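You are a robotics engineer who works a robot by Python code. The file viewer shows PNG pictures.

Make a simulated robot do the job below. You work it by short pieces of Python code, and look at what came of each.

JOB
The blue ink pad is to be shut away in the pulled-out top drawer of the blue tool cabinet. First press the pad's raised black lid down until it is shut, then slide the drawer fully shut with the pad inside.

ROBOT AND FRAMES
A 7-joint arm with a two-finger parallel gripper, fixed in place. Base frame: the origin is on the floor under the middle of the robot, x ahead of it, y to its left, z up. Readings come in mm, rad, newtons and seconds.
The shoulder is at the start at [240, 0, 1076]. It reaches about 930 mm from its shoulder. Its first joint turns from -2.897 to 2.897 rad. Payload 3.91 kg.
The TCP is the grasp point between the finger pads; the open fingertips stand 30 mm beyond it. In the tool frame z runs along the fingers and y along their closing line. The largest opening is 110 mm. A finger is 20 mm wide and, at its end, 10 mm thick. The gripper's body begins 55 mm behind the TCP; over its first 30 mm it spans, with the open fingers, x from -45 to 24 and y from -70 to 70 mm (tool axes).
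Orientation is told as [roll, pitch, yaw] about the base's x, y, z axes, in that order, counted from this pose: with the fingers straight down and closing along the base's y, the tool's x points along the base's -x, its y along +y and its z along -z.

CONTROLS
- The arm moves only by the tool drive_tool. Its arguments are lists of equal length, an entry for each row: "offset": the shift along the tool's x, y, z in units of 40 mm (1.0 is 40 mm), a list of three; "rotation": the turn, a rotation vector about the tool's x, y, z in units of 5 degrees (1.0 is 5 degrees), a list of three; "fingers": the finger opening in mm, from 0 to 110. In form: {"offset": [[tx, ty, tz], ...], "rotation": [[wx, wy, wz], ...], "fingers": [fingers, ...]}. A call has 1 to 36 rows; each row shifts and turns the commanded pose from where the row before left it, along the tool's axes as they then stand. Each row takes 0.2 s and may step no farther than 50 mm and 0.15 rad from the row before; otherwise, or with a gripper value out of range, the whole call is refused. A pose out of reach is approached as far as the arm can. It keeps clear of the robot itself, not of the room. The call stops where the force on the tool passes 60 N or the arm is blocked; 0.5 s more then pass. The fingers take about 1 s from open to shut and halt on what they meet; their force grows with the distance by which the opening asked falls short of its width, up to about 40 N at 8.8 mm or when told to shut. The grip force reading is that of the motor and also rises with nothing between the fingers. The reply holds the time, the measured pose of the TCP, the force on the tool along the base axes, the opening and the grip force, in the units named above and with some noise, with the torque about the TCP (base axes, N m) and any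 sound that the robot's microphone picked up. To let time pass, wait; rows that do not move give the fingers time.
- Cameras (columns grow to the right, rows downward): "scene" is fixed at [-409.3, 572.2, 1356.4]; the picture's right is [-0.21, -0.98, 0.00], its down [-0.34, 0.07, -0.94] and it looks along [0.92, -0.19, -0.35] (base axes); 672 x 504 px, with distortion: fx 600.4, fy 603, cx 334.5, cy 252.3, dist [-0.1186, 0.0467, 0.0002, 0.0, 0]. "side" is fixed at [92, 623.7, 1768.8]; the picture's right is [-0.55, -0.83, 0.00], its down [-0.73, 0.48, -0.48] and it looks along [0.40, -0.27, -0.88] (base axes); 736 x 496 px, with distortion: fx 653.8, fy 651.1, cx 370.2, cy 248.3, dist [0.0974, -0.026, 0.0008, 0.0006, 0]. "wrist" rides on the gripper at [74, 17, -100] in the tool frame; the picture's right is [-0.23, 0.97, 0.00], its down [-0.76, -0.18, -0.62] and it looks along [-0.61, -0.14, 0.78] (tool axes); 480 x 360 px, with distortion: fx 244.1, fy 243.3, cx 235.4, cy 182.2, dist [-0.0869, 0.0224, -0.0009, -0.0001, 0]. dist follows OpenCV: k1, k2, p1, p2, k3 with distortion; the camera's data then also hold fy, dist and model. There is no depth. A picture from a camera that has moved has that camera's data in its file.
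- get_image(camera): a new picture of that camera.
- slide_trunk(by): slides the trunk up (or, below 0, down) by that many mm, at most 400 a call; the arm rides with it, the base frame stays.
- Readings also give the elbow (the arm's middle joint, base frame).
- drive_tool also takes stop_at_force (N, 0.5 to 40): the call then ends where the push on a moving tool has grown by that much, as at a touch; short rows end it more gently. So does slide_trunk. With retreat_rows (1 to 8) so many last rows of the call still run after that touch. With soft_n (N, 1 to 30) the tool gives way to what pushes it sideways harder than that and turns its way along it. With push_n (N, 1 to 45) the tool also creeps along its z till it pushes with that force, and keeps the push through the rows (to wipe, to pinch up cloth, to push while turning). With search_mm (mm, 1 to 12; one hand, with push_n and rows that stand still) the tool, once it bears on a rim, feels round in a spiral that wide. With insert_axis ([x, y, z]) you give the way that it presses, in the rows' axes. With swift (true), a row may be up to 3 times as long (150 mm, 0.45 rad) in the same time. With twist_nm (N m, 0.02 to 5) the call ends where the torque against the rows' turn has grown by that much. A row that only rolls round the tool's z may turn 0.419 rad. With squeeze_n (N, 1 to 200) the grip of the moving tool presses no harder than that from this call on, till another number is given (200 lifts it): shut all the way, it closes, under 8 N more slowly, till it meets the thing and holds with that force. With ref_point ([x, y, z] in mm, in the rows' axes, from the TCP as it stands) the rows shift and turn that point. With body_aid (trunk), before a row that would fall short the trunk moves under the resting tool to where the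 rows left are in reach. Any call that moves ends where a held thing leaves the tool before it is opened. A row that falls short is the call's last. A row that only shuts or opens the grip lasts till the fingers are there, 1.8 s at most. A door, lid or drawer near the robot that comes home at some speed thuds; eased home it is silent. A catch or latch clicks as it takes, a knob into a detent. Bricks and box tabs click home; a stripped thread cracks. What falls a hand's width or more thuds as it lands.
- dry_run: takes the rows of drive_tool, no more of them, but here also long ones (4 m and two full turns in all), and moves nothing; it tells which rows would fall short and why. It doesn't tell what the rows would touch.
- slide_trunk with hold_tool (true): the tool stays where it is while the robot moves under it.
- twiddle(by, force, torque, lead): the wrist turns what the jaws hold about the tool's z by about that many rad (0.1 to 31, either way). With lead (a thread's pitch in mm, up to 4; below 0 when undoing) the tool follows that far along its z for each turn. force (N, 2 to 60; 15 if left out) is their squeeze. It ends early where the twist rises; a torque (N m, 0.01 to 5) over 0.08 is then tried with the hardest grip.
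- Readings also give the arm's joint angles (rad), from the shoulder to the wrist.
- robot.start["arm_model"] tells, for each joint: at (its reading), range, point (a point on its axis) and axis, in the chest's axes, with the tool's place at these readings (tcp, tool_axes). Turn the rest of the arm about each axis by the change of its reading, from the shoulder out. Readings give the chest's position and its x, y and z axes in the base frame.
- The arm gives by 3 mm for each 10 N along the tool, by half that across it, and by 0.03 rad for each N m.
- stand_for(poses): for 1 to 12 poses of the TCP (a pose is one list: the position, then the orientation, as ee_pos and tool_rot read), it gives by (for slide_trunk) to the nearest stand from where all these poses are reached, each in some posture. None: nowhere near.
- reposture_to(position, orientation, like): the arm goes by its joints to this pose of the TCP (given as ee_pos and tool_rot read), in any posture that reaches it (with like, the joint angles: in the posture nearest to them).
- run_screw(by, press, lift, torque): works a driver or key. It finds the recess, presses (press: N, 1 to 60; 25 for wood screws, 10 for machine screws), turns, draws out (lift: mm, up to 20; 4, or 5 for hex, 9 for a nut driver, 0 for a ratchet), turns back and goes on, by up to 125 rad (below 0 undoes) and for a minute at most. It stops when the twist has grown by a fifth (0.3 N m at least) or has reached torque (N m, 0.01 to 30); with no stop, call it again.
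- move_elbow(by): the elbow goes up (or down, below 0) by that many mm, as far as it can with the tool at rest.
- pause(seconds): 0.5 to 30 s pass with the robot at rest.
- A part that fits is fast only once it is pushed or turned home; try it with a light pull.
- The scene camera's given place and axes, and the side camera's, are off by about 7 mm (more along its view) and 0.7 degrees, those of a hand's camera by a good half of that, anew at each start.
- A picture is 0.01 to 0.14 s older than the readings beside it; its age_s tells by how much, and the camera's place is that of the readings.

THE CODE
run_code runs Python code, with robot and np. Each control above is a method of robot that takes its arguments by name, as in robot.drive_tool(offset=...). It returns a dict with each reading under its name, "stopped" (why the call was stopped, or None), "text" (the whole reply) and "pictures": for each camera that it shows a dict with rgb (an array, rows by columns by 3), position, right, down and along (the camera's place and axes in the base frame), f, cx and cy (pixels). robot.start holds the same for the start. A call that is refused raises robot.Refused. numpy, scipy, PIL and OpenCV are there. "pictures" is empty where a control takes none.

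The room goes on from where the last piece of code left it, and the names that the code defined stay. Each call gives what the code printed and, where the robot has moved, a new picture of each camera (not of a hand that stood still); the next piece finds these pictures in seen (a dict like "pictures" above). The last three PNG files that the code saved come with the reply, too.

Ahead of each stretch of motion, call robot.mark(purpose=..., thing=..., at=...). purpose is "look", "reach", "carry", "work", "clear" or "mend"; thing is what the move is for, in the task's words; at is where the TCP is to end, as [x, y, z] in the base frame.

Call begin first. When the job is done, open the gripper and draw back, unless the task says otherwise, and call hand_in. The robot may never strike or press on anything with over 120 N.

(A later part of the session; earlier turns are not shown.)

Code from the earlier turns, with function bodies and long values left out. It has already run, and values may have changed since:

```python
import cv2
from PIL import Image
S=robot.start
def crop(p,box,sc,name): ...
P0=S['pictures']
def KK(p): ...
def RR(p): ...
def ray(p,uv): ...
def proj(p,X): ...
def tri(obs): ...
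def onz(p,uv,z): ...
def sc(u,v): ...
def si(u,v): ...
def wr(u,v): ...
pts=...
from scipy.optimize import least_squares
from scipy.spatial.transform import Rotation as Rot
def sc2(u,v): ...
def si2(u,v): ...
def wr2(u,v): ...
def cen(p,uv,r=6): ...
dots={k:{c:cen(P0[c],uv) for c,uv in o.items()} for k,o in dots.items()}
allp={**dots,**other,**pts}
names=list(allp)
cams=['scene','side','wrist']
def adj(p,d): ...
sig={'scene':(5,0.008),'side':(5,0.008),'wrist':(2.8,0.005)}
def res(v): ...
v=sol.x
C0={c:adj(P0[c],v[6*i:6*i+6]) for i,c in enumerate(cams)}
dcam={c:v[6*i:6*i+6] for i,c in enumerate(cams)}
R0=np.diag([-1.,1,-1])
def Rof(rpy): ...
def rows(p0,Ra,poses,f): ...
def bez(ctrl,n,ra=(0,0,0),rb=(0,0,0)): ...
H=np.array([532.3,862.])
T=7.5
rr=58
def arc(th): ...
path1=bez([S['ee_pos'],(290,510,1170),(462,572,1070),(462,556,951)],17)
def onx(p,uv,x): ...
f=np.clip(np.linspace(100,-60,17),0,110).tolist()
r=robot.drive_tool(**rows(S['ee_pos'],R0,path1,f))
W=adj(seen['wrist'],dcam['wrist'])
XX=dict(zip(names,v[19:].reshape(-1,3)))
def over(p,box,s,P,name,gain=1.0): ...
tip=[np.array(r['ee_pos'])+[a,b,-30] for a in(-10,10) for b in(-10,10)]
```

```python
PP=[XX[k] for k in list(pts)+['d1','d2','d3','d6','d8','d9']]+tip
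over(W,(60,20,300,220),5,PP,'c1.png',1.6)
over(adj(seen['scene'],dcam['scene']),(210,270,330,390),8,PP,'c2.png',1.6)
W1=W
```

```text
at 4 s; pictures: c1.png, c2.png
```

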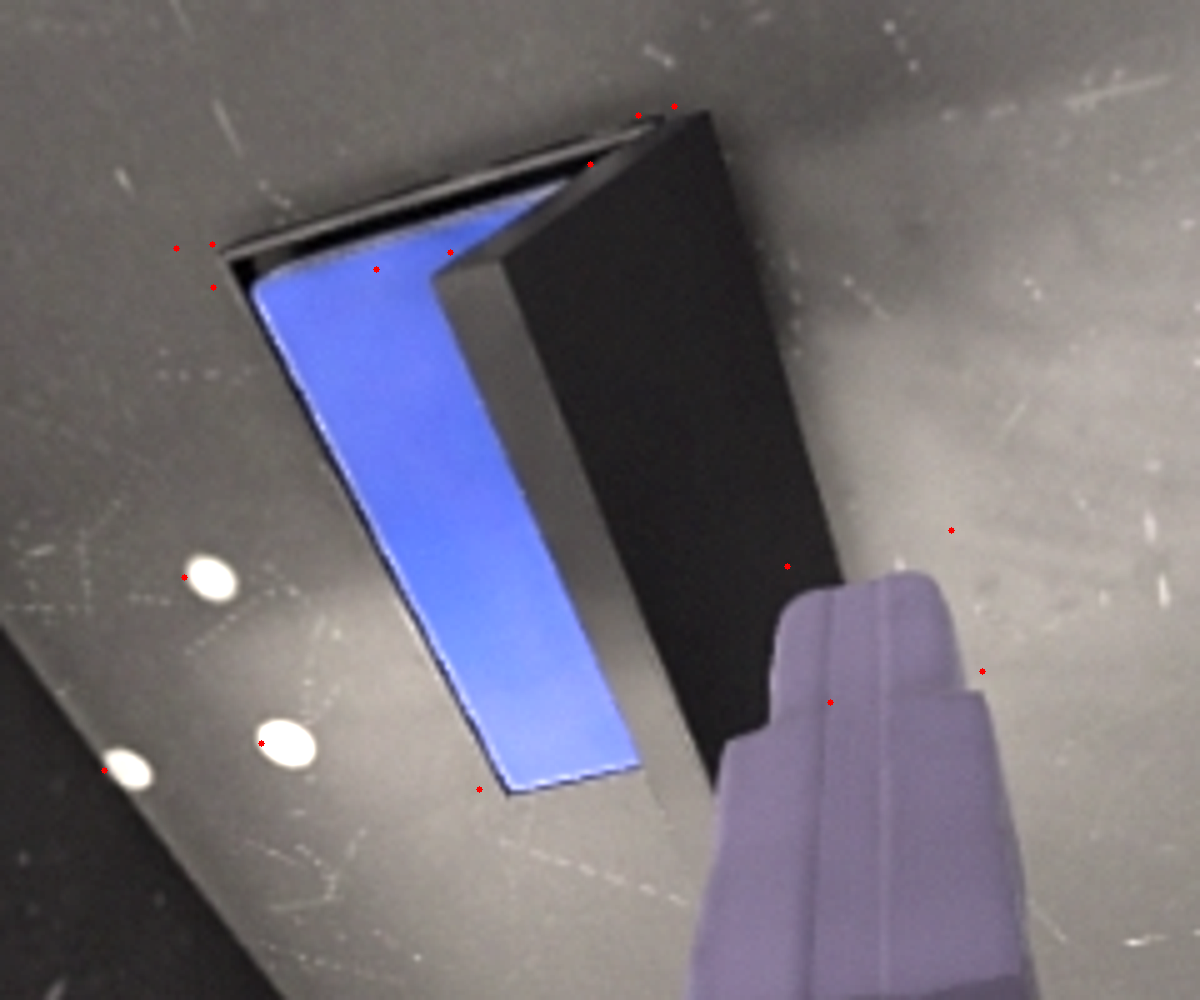

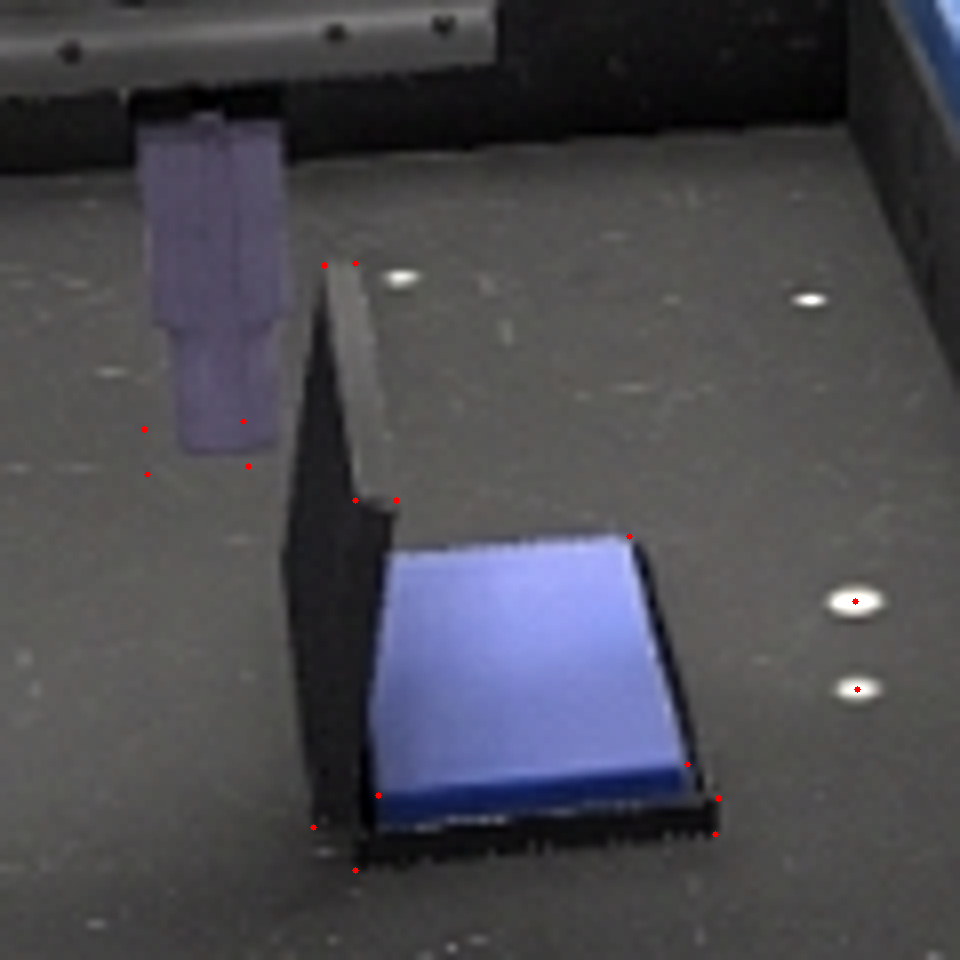

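```python
def w1(u,v): return (60+u/5-.5,20+v/5-.5)
Pc=dict(P0);Pc['w1']=seen['wrist']
A={k:dict(o) for k,o in allp.items()}
del A['d3']['wrist']
for k,uv in dict(d2=(102,135.3),d1=(117,168.3),d9=(395,108),d8=(384,143),d6=(319,213),d7=(372,204)).items(): A[k]['w1']=cen(Pc['w1'],uv,10 if k not in('d6','d7') else 6)
del A['d7']['w1'];del A['d6']['w1']
for k,uv in {'lid top near outer':(502,258),'lid top near inner':(433,276),'blue near front':(250,287),'blue far front':(509,793),'base near front top':(216,252),'lid near bot outer':(709,111)}.items(): A[k]['w1']=w1(*uv)
known=[('scene',np.array(r['ee_pos'])+[-8,0,-30],(210+229/8-.5,270+453/8-.5)),
       ('scene',np.array(S['ee_pos'])+[-8,60,-30],(320+184/6-.5,90+964/6-.5)),
       ('scene',np.array(S['ee_pos'])+[-8,-60,-30],(320+888/6-.5,90+922/6-.5))]
def mk(v):
    C={c:adj(P0[c],v[6*i:6*i+6]) for i,c in enumerate(cams)};C['w1']=adj(Pc['w1'],v[12:18]+v[19:25]);return C
def res(v):
    C=mk(v);X=v[25:].reshape(-1,3);r=list(v[19:22]/0.7)+list(v[22:25]/0.002)
    for i,c in enumerate(cams): r+=list(v[6*i:6*i+3]/sig[c][0])+list(v[6*i+3:6*i+6]/sig[c][1])
    for k,x in zip(names,X):
        for c,uv in A[k].items(): r+=list((proj(C[c],x)[0]-uv)/(0.25 if k in dots else 0.6))
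        if k in dots: r.append((x[2]-v[18])/0.3)
    for c,x,uv in known: r+=list((proj(C[c],x)[0]-uv)/0.8)
    return np.array(r)
sol=least_squares(res,np.r_[v[:19],np.zeros(6),v[19:]],x_scale='jac',loss='soft_l1')
v2=sol.x;print(sol.cost,v2[:18].reshape(3,6).round(4),v2[18:25].round(4))
C1=mk(v2);dcam={c:v2[6*i:6*i+6] for i,c in enumerate(cams)};XX=dict(zip(names,v2[25:].reshape(-1,3)))
for k,x in XX.items(): print(k,x.round(1),[np.round(proj(C1[c],x)[0]-uv,1).tolist() for c,uv in A[k].items()])
for c,x,uv in known: print(proj(C1[c],x)[0]-uv)
print('cab near corner',onz(C1['scene'],(102,441),XX['cab far corner'][2]))
```

```text
11.673446569038255 [[-9.3127e+00 -4.9872e+00  6.3590e-01 -3.5000e-03 -6.5000e-03  1.7700e-02]
 [ 2.0188e+00 -1.5439e+00  1.4855e+00  1.3000e-03 -1.8000e-03  1.3100e-02]
 [ 5.4460e-01  1.7650e+00  5.2250e-01  1.8000e-03 -4.6000e-03 -2.7000e-03]] [ 8.491797e+02 -1.450000e-01 -2.170000e-02 -1.034000e-01  5.000000e-04
  4.000000e-04 -3.000000e-04]
d1 [501.2 422.  849.2] [[0.1, -0.0], [0.0, 0.0], [0.0, -0.0], [0.0, 0.0]]
d2 [463.2 427.7 849.2] [[0.1, 0.1], [-0.0, -0.0], [0.0, 0.1], [0.0, -0.1]]
d3 [499.1 384.6 849.2] [[-0.0, -0.0], [0.0, 0.0]]
d4 [657.1 407.9 849.1] [[0.0, -0.2], [0.0, 0.1]]
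d5 [687.5 507.5 849.2] [[-0.0, 0.1], [-0.0, -0.0]]
d6 [614.4 623.3 849.1] [[0.0, -0.1], [-0.0, 0.0]]
d7 [615.7 685.6 849.2] [[0.0, -0.0], [0.0, 0.0]]
d8 [532.4 688.1 849.2] [[-0.0, 0.1], [0.0, 0.0], [-0.0, 0.0]]
d9 [497.7 693.6 849.1] [[0.1, -0.0], [0.0, 0.1], [0.0, 0.0]]
d10 [383.9 624.2 849.2] [[0.0, -0.0], [-0.0, 0.0]]
d11 [339.5 555.8 849.2] [[0.0, 0.1], [-0.0, -0.0]]
d12 [422.2 731.2 849.2] [[-0.1, 0.0], [-0.1, -0.0]]
d13 [270.  727.5 849.2] [[-0.0, -0.0], [-0.0, -0.0]]
d14 [186.5 387.3 849.2] [[-0.0, -0.1], [0.0, -0.1]]
front dot [187.8 366.  928.2] [[-0.1, 0.1], [0.1, -0.0], [0.1, 0.1]]
handle far outer [756.4 327.6 925.1] [[-0.4, 0.1], [0.2, -0.1]]
handle far inner [758.3 359.1 924.3] [[-0.1, 0.0], [0.1, -0.0]]
handle near outer [173.8 326.9 925.4] [[0.0, -0.0], [0.0, 0.0]]
handle near inner [174.3 358.8 925.5] [[0.0, 0.0], [0.1, 0.0], [0.1, 0.1]]
front far top inner [782.6 374.6 926. ] [[0.1, -0.0], [-0.1, 0.0]]
front far top outer [782.4 361.2 926.6] [[-0.1, 0.0], [0.1, -0.0]]
cab far corner [801.1 722.3 966.8] [[0.2, -0.0], [-0.1, 0.1]]
side wall far at front [769.2 379.1 905.9] [[-0.2, 0.0], [0.1, -0.1]]
lid top near outer [409.5 533.1 931.2] [[0.1, 0.1], [0.2, -0.1], [0.2, 0.2], [0.1, -0.0]]
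lid top near inner [409.6 525.4 930.1] [[-0.1, 0.5], [0.1, -0.1], [0.5, 0.4], [-0.1, 0.0]]
lid top far outer [520.  532.6 930.3] [[-0.3, 0.0], [0.2, -0.1]]
lid top far inner [519.4 526.1 930.5] [[-0.2, 0.0], [0.1, -0.1]]
blue near front [415.4 470.2 862.8] [[0.0, 0.2], [-0.2, 0.5], [0.1, 0.2], [-0.2, 0.2]]
blue far front [514.3 470.1 863.1] [[-0.1, -0.1], [-0.4, -0.4], [-0.1, -0.0], [-0.1, -0.4]]
blue near back [414.4 531.7 863.3] [[0.1, 0.1], [0.1, 0.1]]
base near front top [409.9 464.9 857.8] [[-0.1, 0.2], [-0.3, 0.1], [-0.2, 0.1]]
base near front bot [411.9 465.1 848.6] [[-0.2, -0.1], [-0.4, -0.1]]
base near back bot [410.9 537.2 848.8] [[-0.0, -0.1], [-0.1, 0.1], [-0.3, -0.1]]
lid near bot outer [410.  544.8 860. ] [[0.0, -0.1], [-0.1, -0.0], [-0.2, -0.2], [0.0, -0.0]]
[-0.64795503  0.51215522]
[ 0.74211052 -0.03183798]
[-0.25813598 -0.34663018]
cab near corner [121.44536786 708.81457064 966.84789749]
at 4 s; pictures: none, as the robot has not moved
```

```python
H=np.array([537.0,858.6]);T=7.9;rr=59
def arc(th):
    th=np.radians(th);c=H+rr*np.array([-np.cos(th),np.sin(th)])+T*np.array([np.sin(th),np.cos(th)])
    return np.array([464,c[0]+9,c[1]+30])
robot.mark(purpose='work',thing="the ink pad's black lid",at=arc(0).round().tolist())
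ps=[(np.array([463,553,949.5]),R0),(np.array([463.5,548.3,949]),R0)]+[(arc(t),R0) for t in np.linspace(80,53,7)]
r=robot.drive_tool(**rows(r['ee_pos'],Rof(r['tool_rot']),ps,0),stop_at_force=8);print(r['text'])
```

```text
t: 6.1
ee_pos: [463.4, 513.7, 942.3]
tool_rot: [0.005, 0.0, 0.002]
ft_force: [-0.4, -0.2, 0.0]
torque: [0.04, -0.05, 0.03]
opening: 0.0
grip_force: 28.1
joint angles: [-0.382, 1.693, -1.517, 1.545, -1.452, 1.623, -1.21]
elbow: [558.5, 164.8, 1122.6]
joints allow a turn about the tool's z of: [4.363, -1.745]
trunk travel left (down, up): [-591.0, 91.0]
chest position: [139.7, 1.1, 1076.3]
chest axes: [[1.0, 0.0, -0.0001], [0.0, 1.0, 0.0001], [0.0001, -0.0001, 1.0]]
at 6 s; pictures: scene, wrist, side
```

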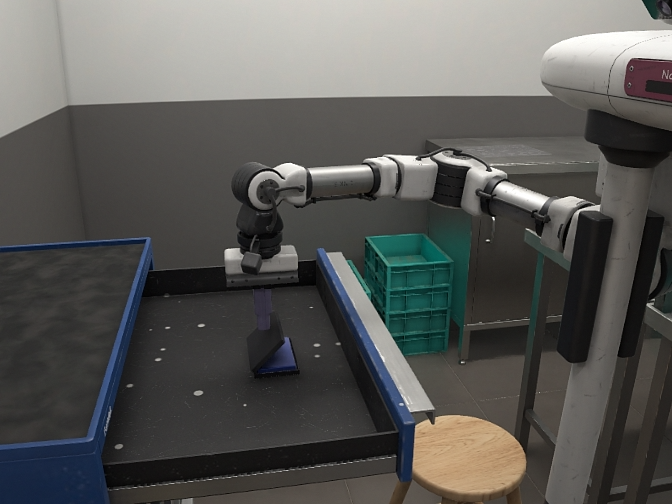

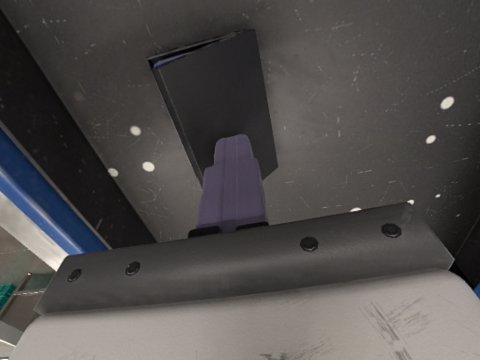

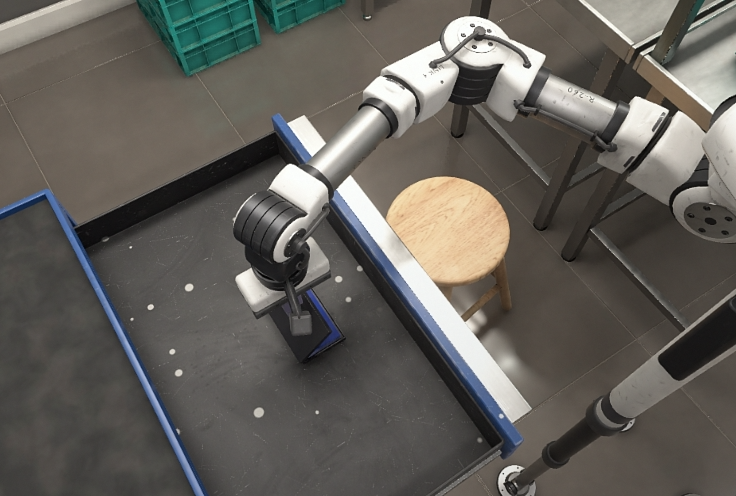

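```python
ps=[(arc(t),R0) for t in list(np.linspace(48.5,8,10))+[5,2.5,0]]+[(arc(0)-[0,0,d],R0) for d in(1.5,3,4.2,5.4,6.5)]
r=robot.drive_tool(**rows(r['ee_pos'],Rof(r['tool_rot']),ps,0),stop_at_force=8);print(r['text'])
pc=robot.get_image(camera='scene')['pictures']['scene'];over(adj(pc,dcam['scene']),(230,310,320,390),10,[],'c1.png',2.0)
pc=robot.get_image(camera='wrist')['pictures']['wrist'];over(pc,(100,0,360,220),4,[],'c2.png',1.8)
```

```text
t: 9.8
ee_pos: [463.4, 490.1, 899.4]
tool_rot: [-0.004, 0.002, -0.007]
ft_force: [0.7, -0.8, 1.0]
torque: [-0.01, 0.0, -0.02]
opening: 0.0
grip_force: 27.6
joint angles: [-0.314, 1.644, -1.566, 1.653, -1.494, 1.573, -1.168]
elbow: [572.5, 145.7, 1099.8]
joints allow a turn about the tool's z of: [4.189, -1.745]
trunk travel left (down, up): [-591.0, 91.0]
chest position: [139.6, 1.0, 1076.2]
chest axes: [[1.0, 0.0, 0.0001], [0.0, 1.0, 0.0001], [-0.0001, -0.0001, 1.0]]
heard: thud
stopped in row 15: the force on the tool changed by as much as was asked; the commanded pose now lies on the row's line, as far along as the tool got
at 10 s; pictures: scene, wrist, side, c1.png, c2.png
```

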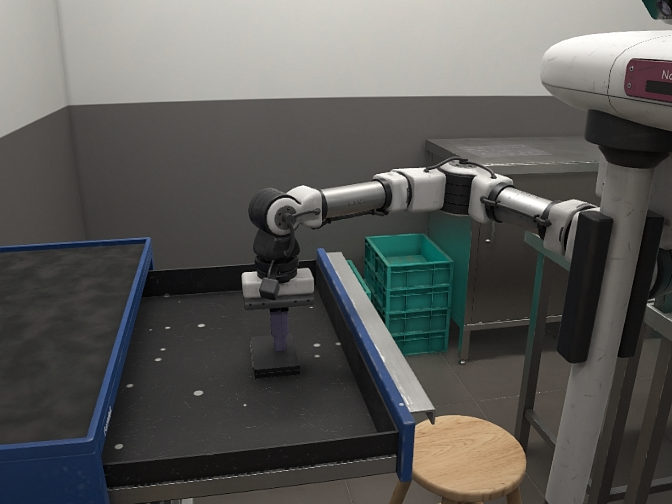

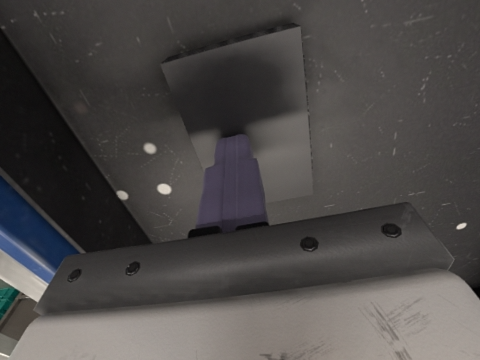

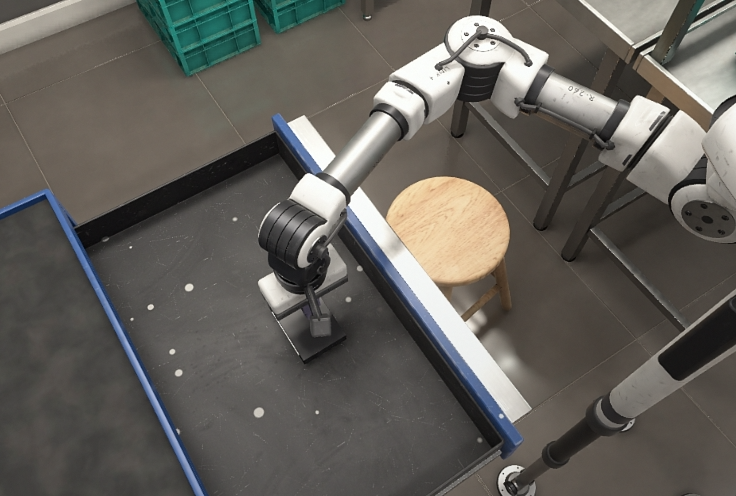

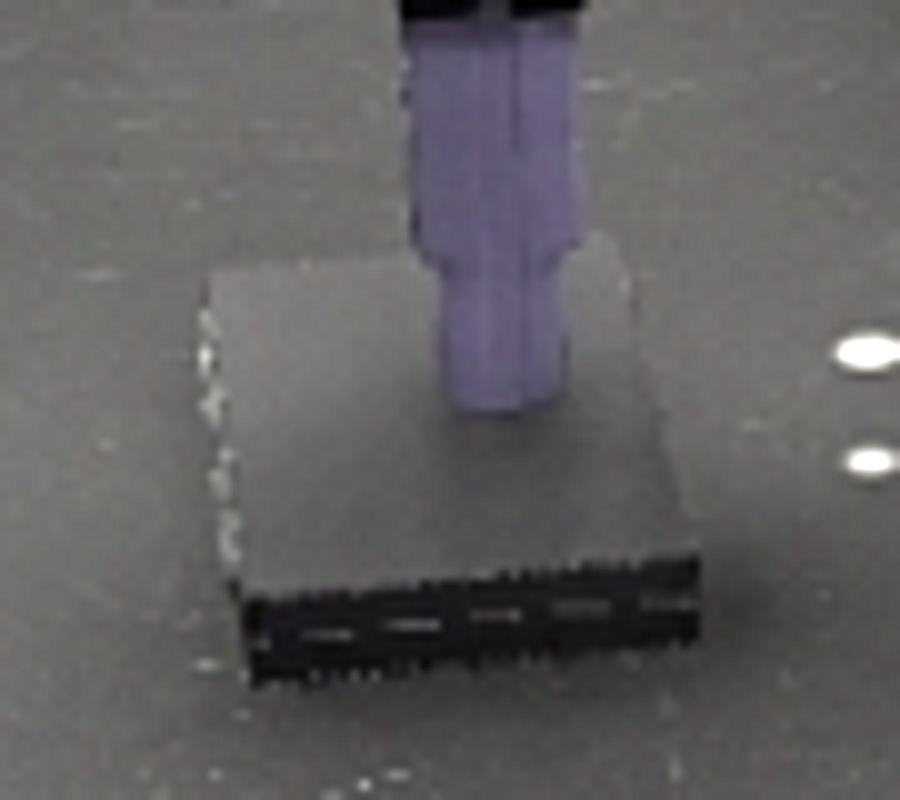

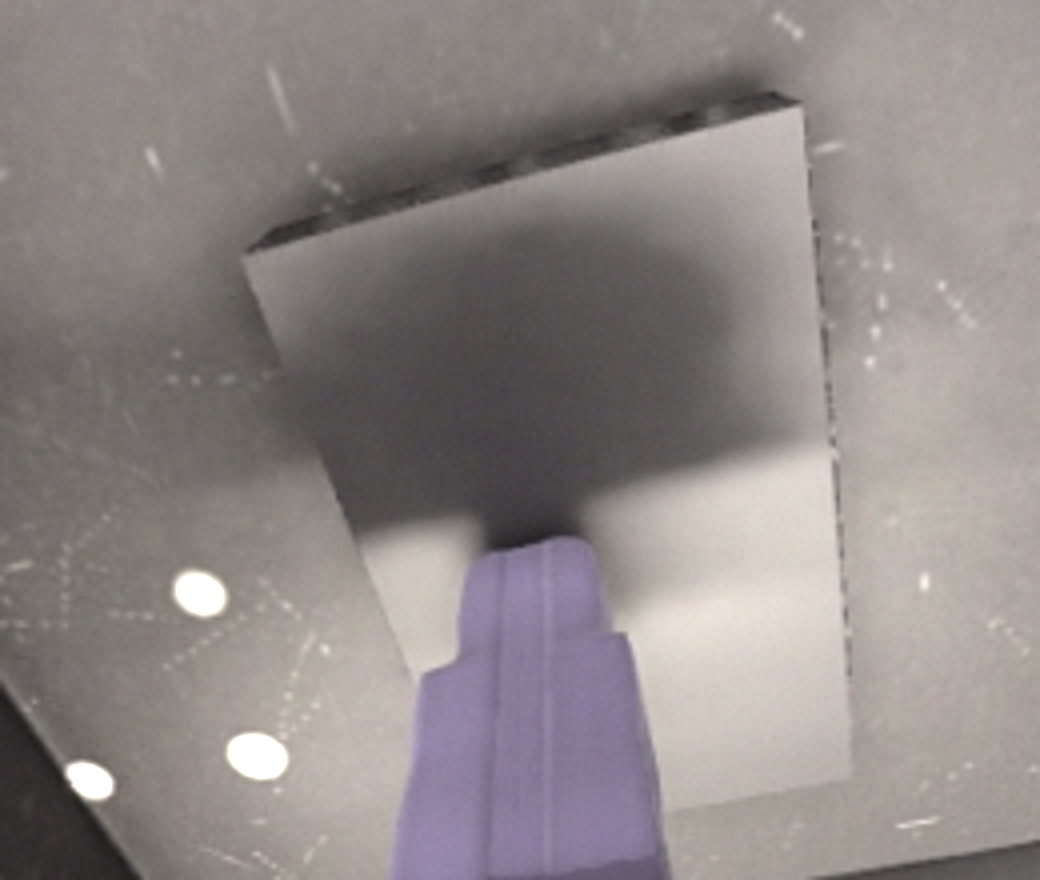

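```python
Q=Rof((0.35,0,0))
path2=bez([r['ee_pos'],(463.5,492,1050),(465,255,1065),(465,293,936)],15,r['tool_rot'],(0.35,0,0))
def clear(p,R):
    m=1e9
    for y in(-14,14):
        for z in np.linspace(-55,30,18):
            q=p+R@[0,y,z];m=min(m,np.hypot(max(327-q[1],0,q[1]-380),max(q[2]-928,0)))
    return m
cl=[round(clear(*x)) for x in path2];print(cl)
assert min(cl)>8
d=robot.dry_run(**rows(r['ee_pos'],Rof(r['tool_rot']),path2+[((465,y,936),Q) for y in(400,500,600,680)],0))['text'];print(d)
assert 'every row' in d
robot.mark(purpose='reach',thing="the top drawer's handle",at=[465,293,936])
r=robot.drive_tool(**rows(r['ee_pos'],Rof(r['tool_rot']),path2,0));print(r['text'])
pc=robot.get_image(camera='scene')['pictures']['scene'];over(adj(pc,dcam['scene']),(230,310,320,390),10,[],'c1.png',2.0)
pc=robot.get_image(camera='side')['pictures']['side'];over(pc,(250,270,360,375),8,[],'c2.png',1.6)
```

```text
[96, 95, 92, 85, 74, 63, 59, 62, 62, 54, 41, 23, 14, 12, 11]
every row is in reach
t: 13.2
ee_pos: [466.1, 289.6, 934.6]
tool_rot: [0.354, -0.002, 0.001]
ft_force: [0.6, -0.3, 1.3]
torque: [-0.01, 0.01, 0.02]
opening: 0.0
grip_force: 27.9
joint angles: [0.422, 1.508, -1.379, 2.424, -1.616, 1.422, -1.141]
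elbow: [585.3, -115.9, 1062.2]
joints allow a turn about the tool's z of: [4.189, -1.745]
trunk travel left (down, up): [-591.0, 91.0]
chest position: [140.3, -0.4, 1077.7]
chest axes: [[1.0, 0.0, -0.0001], [0.0, 1.0, 0.0001], [0.0001, -0.0001, 1.0]]
at 13 s; pictures: scene, wrist, side, c1.png, c2.png
```

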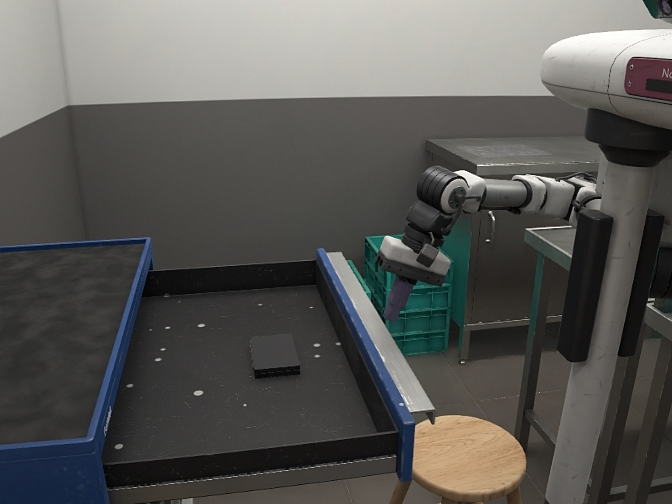

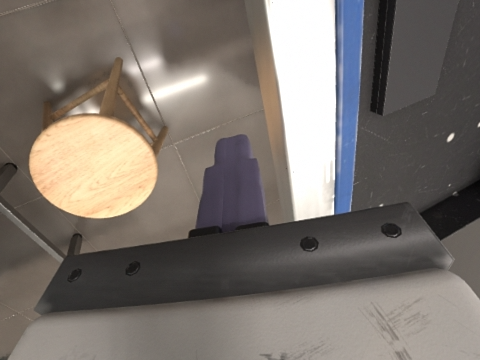

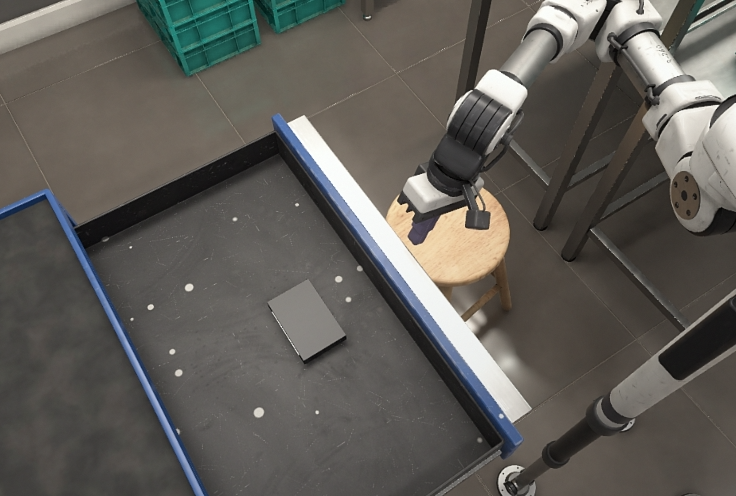

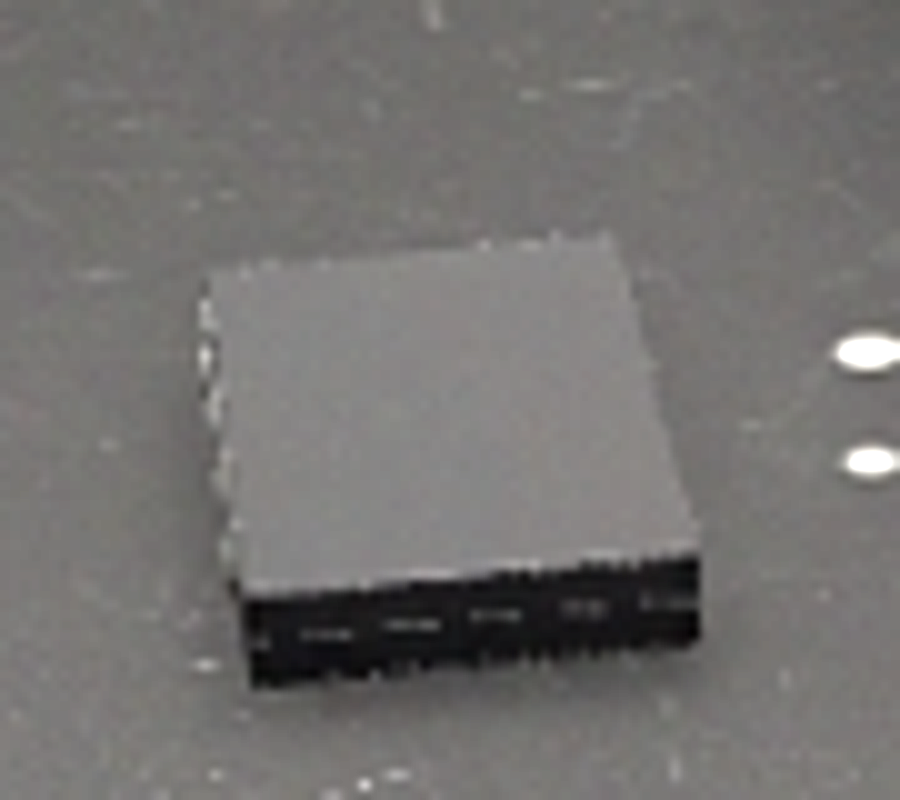

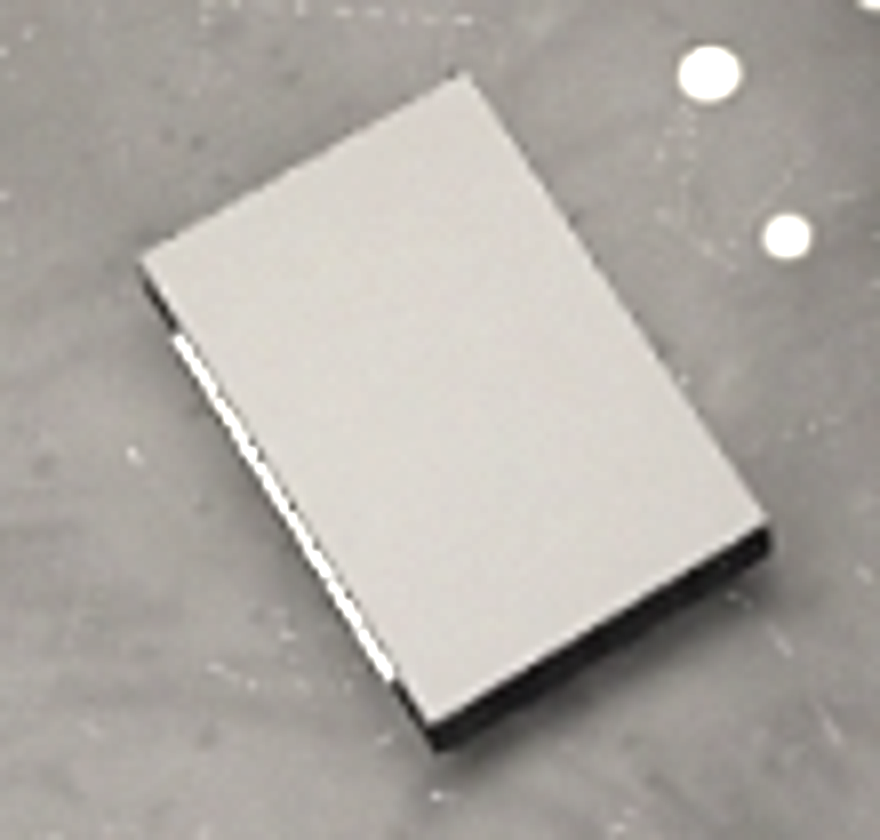

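```python
robot.mark(purpose='work',thing='the top drawer of the blue tool cabinet',at=[465,669,936])
ps=[(np.array([465.5,y,936]),Q) for y in np.linspace(294.5,324,7)]
r=robot.drive_tool(**rows(r['ee_pos'],Rof(r['tool_rot']),ps,0),stop_at_force=28);print(r['text'])
if not r['stopped'] and abs(r['ft_force'][1])<22:
    st=np.array([5,9,13,17]+[20]*11+[17,13,9,6.]);st*= (640-r['ee_pos'][1])/st.sum()
    ps=[(np.array([465.3,y,936]),Q) for y in r['ee_pos'][1]+np.cumsum(st)]
    r=robot.drive_tool(**rows(r['ee_pos'],Rof(r['tool_rot']),ps,0));print(r['text'])
```

```text
t: 15.0
ee_pos: [464.9, 325.6, 936.4]
tool_rot: [0.348, 0.001, 0.002]
ft_force: [-0.6, -2.4, -0.8]
torque: [-0.05, 0.01, 0.0]
opening: 0.0
grip_force: 27.7
joint angles: [0.312, 1.529, -1.389, 2.346, -1.628, 1.417, -1.107]
elbow: [591.9, -77.3, 1067.8]
joints allow a turn about the tool's z of: [4.189, -1.745]
trunk travel left (down, up): [-591.0, 91.0]
chest position: [140.2, -0.4, 1077.7]
chest axes: [[1.0, 0.0, 0.0], [0.0, 1.0, 0.0001], [0.0, -0.0001, 1.0]]
t: 19.3
ee_pos: [466.4, 640.1, 936.1]
tool_rot: [0.35, 0.0, 0.001]
ft_force: [-1.9, -2.5, -0.3]
torque: [-0.07, 0.07, 0.03]
opening: 0.0
grip_force: 27.7
joint angles: [-0.543, 1.581, -1.454, 1.307, -1.686, 1.349, -1.288]
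elbow: [534.0, 218.3, 1085.3]
joints allow a turn about the tool's z of: [4.363, -1.571]
trunk travel left (down, up): [-591.0, 91.0]
chest position: [139.6, 0.1, 1080.1]
chest axes: [[1.0, 0.0, 0.0], [0.0, 1.0, 0.0002], [0.0, -0.0002, 1.0]]
at 19 s; pictures: scene, wrist, side
```

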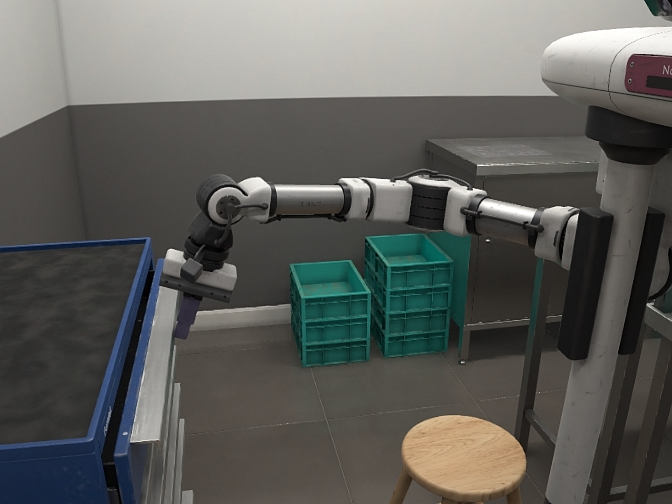

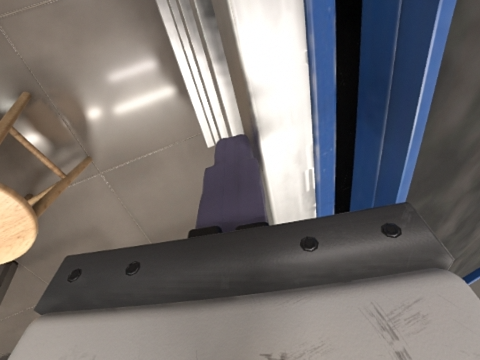

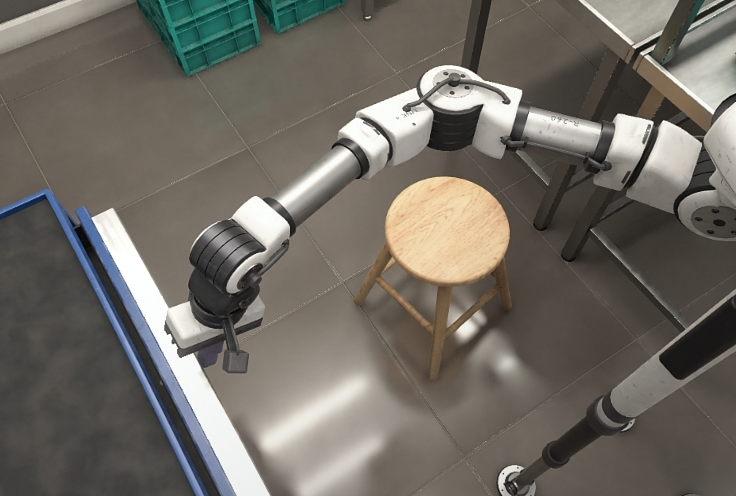

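```python
ys=[644.5,649,653.5,658,661.5,664.5,667,669,671,673,675,677,679,681]
ps=[(np.array([466,y,936]),Q) for y in ys]
r=robot.drive_tool(**rows(r['ee_pos'],Rof(r['tool_rot']),ps,0),stop_at_force=15);print(r['text'])
def look():
    global pa,pb,pw
    pa=adj(robot.get_image(camera='scene')['pictures']['scene'],dcam['scene']);over(pa,(70,390,210,504),7,[],'c1.png',1.6)
    pb=adj(robot.get_image(camera='side')['pictures']['side'],dcam['side']);over(pb,(20,175,130,275),9,[],'c2.png',1.2)
    pw=robot.get_image(camera='wrist')['pictures']['wrist'];over(pw,(180,0,440,230),4,[],'c3.png',1.0)
look()
```

```text
t: 22.0
ee_pos: [465.2, 668.9, 935.6]
tool_rot: [0.339, -0.001, 0.002]
ft_force: [0.7, -4.6, -1.2]
torque: [-0.11, 0.05, -0.02]
opening: 0.0
grip_force: 27.2
joint angles: [-0.635, 1.588, -1.459, 1.155, -1.676, 1.349, -1.347]
elbow: [509.3, 243.6, 1091.4]
joints allow a turn about the tool's z of: [4.363, -1.571]
trunk travel left (down, up): [-595.0, 88.0]
chest position: [139.6, 0.0, 1080.1]
chest axes: [[1.0, 0.0, 0.0], [0.0, 1.0, 0.0002], [0.0, -0.0002, 1.0]]
heard: click
stopped in row 11: the force on the tool changed by as much as was asked; the commanded pose now lies on the row's line, as far along as the tool got
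at 22 s; pictures: scene, wrist, side, c1.png, c2.png, c3.png
```

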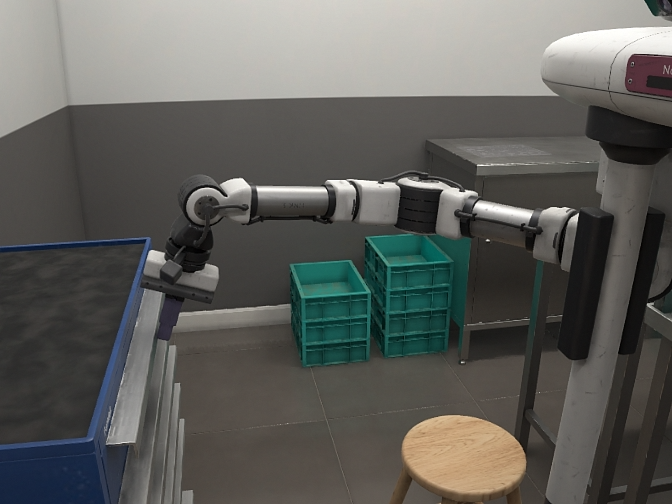

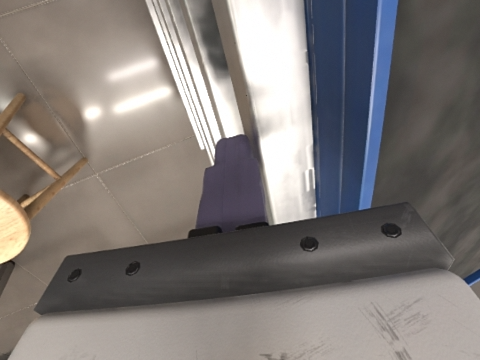

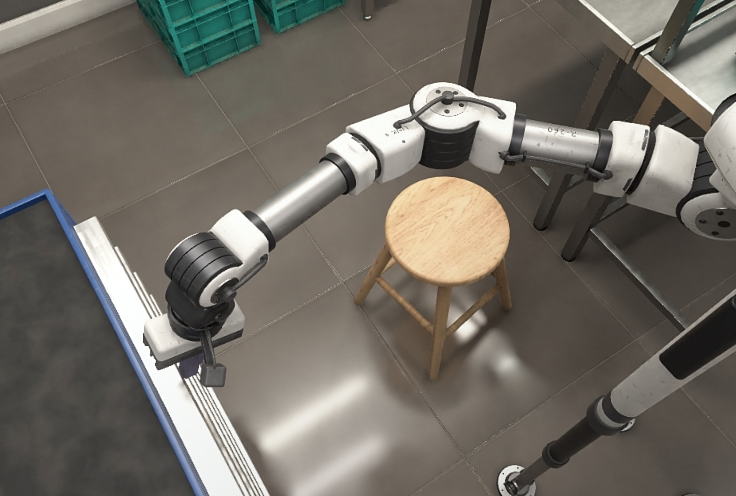

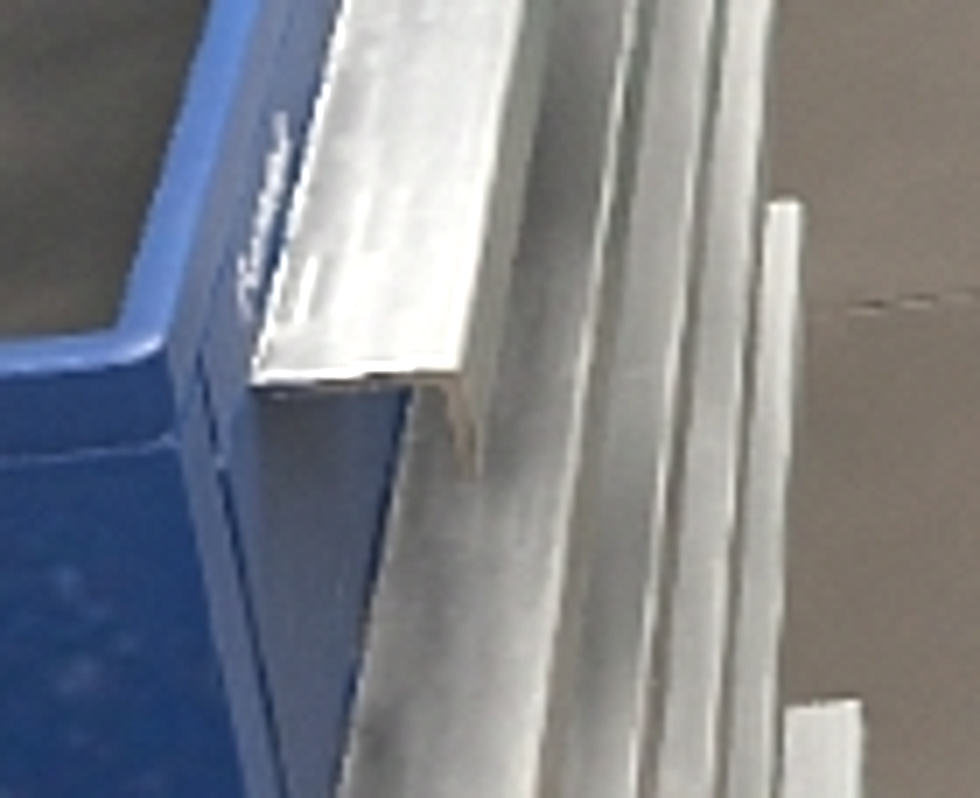

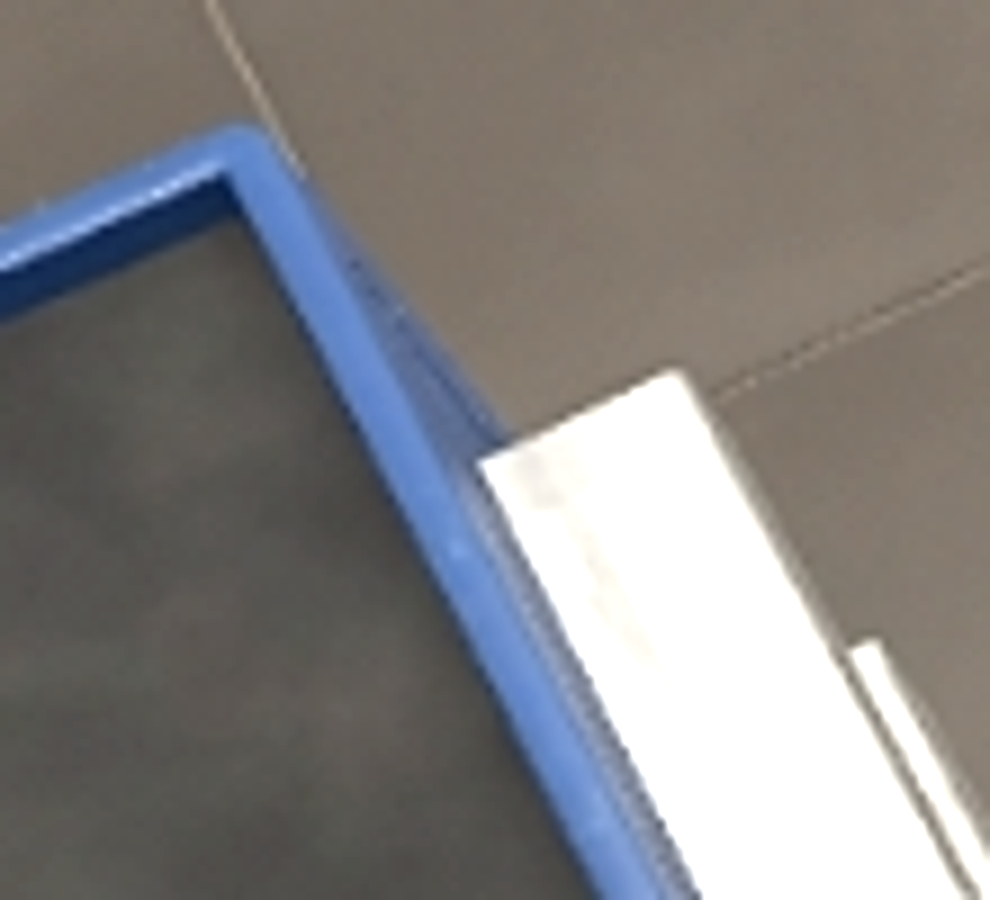

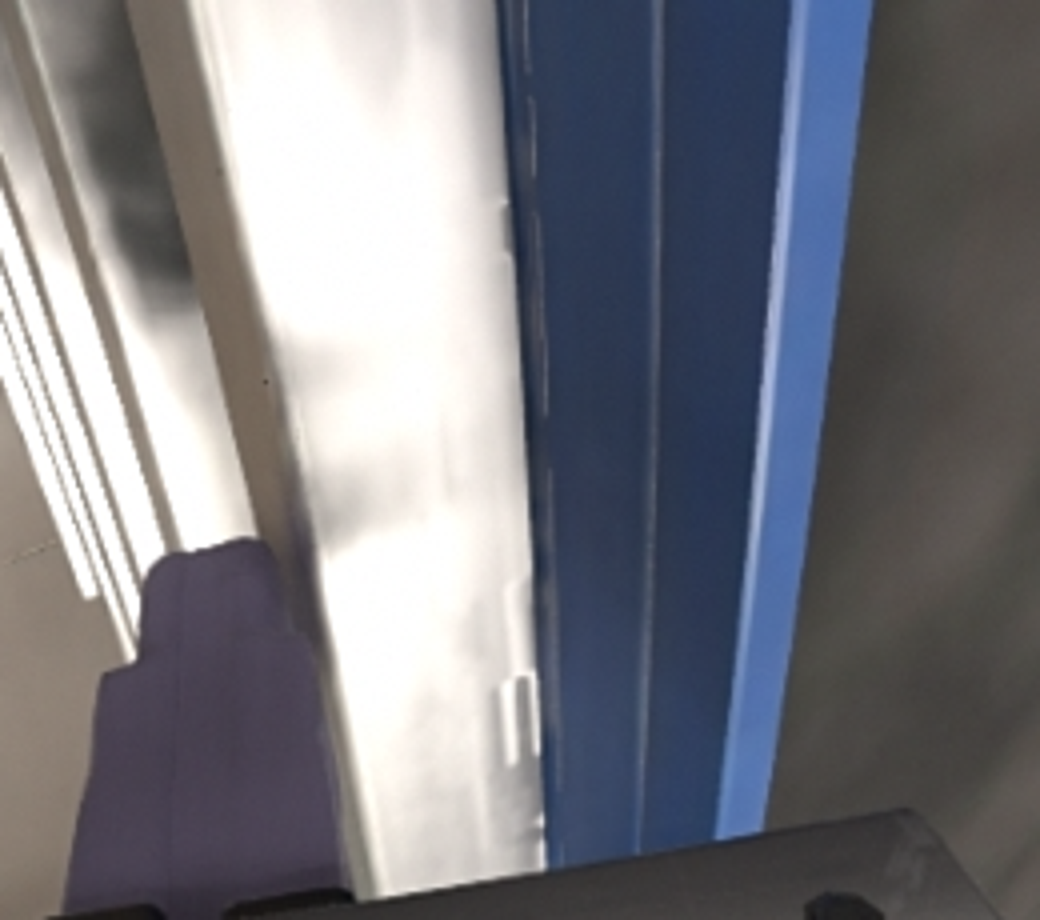

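```python
robot.mark(purpose='clear',thing='the top drawer of the blue tool cabinet',at=[460,520,1040])
path3=bez([r['ee_pos'],(465,590,945),(460,520,1040)],10,r['tool_rot'],(0.25,0,0))
f=[0,0,0,0,20,45,70,95,110,110]
r=robot.drive_tool(**rows(r['ee_pos'],Rof(r['tool_rot']),path3,f));print(r['text'])
look()
```

```text
t: 24.2
ee_pos: [460.6, 517.6, 1036.9]
tool_rot: [0.268, 0.0, -0.003]
ft_force: [-0.2, -0.7, -0.9]
torque: [0.01, 0.0, -0.01]
opening: 109.7
grip_force: 0.0
joint angles: [-0.281, 1.731, -1.316, 1.667, -1.489, 1.56, -1.161]
elbow: [572.2, 131.2, 1144.4]
joints allow a turn about the tool's z of: [4.189, -1.745]
trunk travel left (down, up): [-595.0, 88.0]
chest position: [139.7, 0.1, 1080.1]
chest axes: [[1.0, 0.0, -0.0001], [0.0, 1.0, 0.0001], [0.0001, -0.0001, 1.0]]
at 24 s; pictures: scene, wrist, side, c1.png, c2.png, c3.png
```

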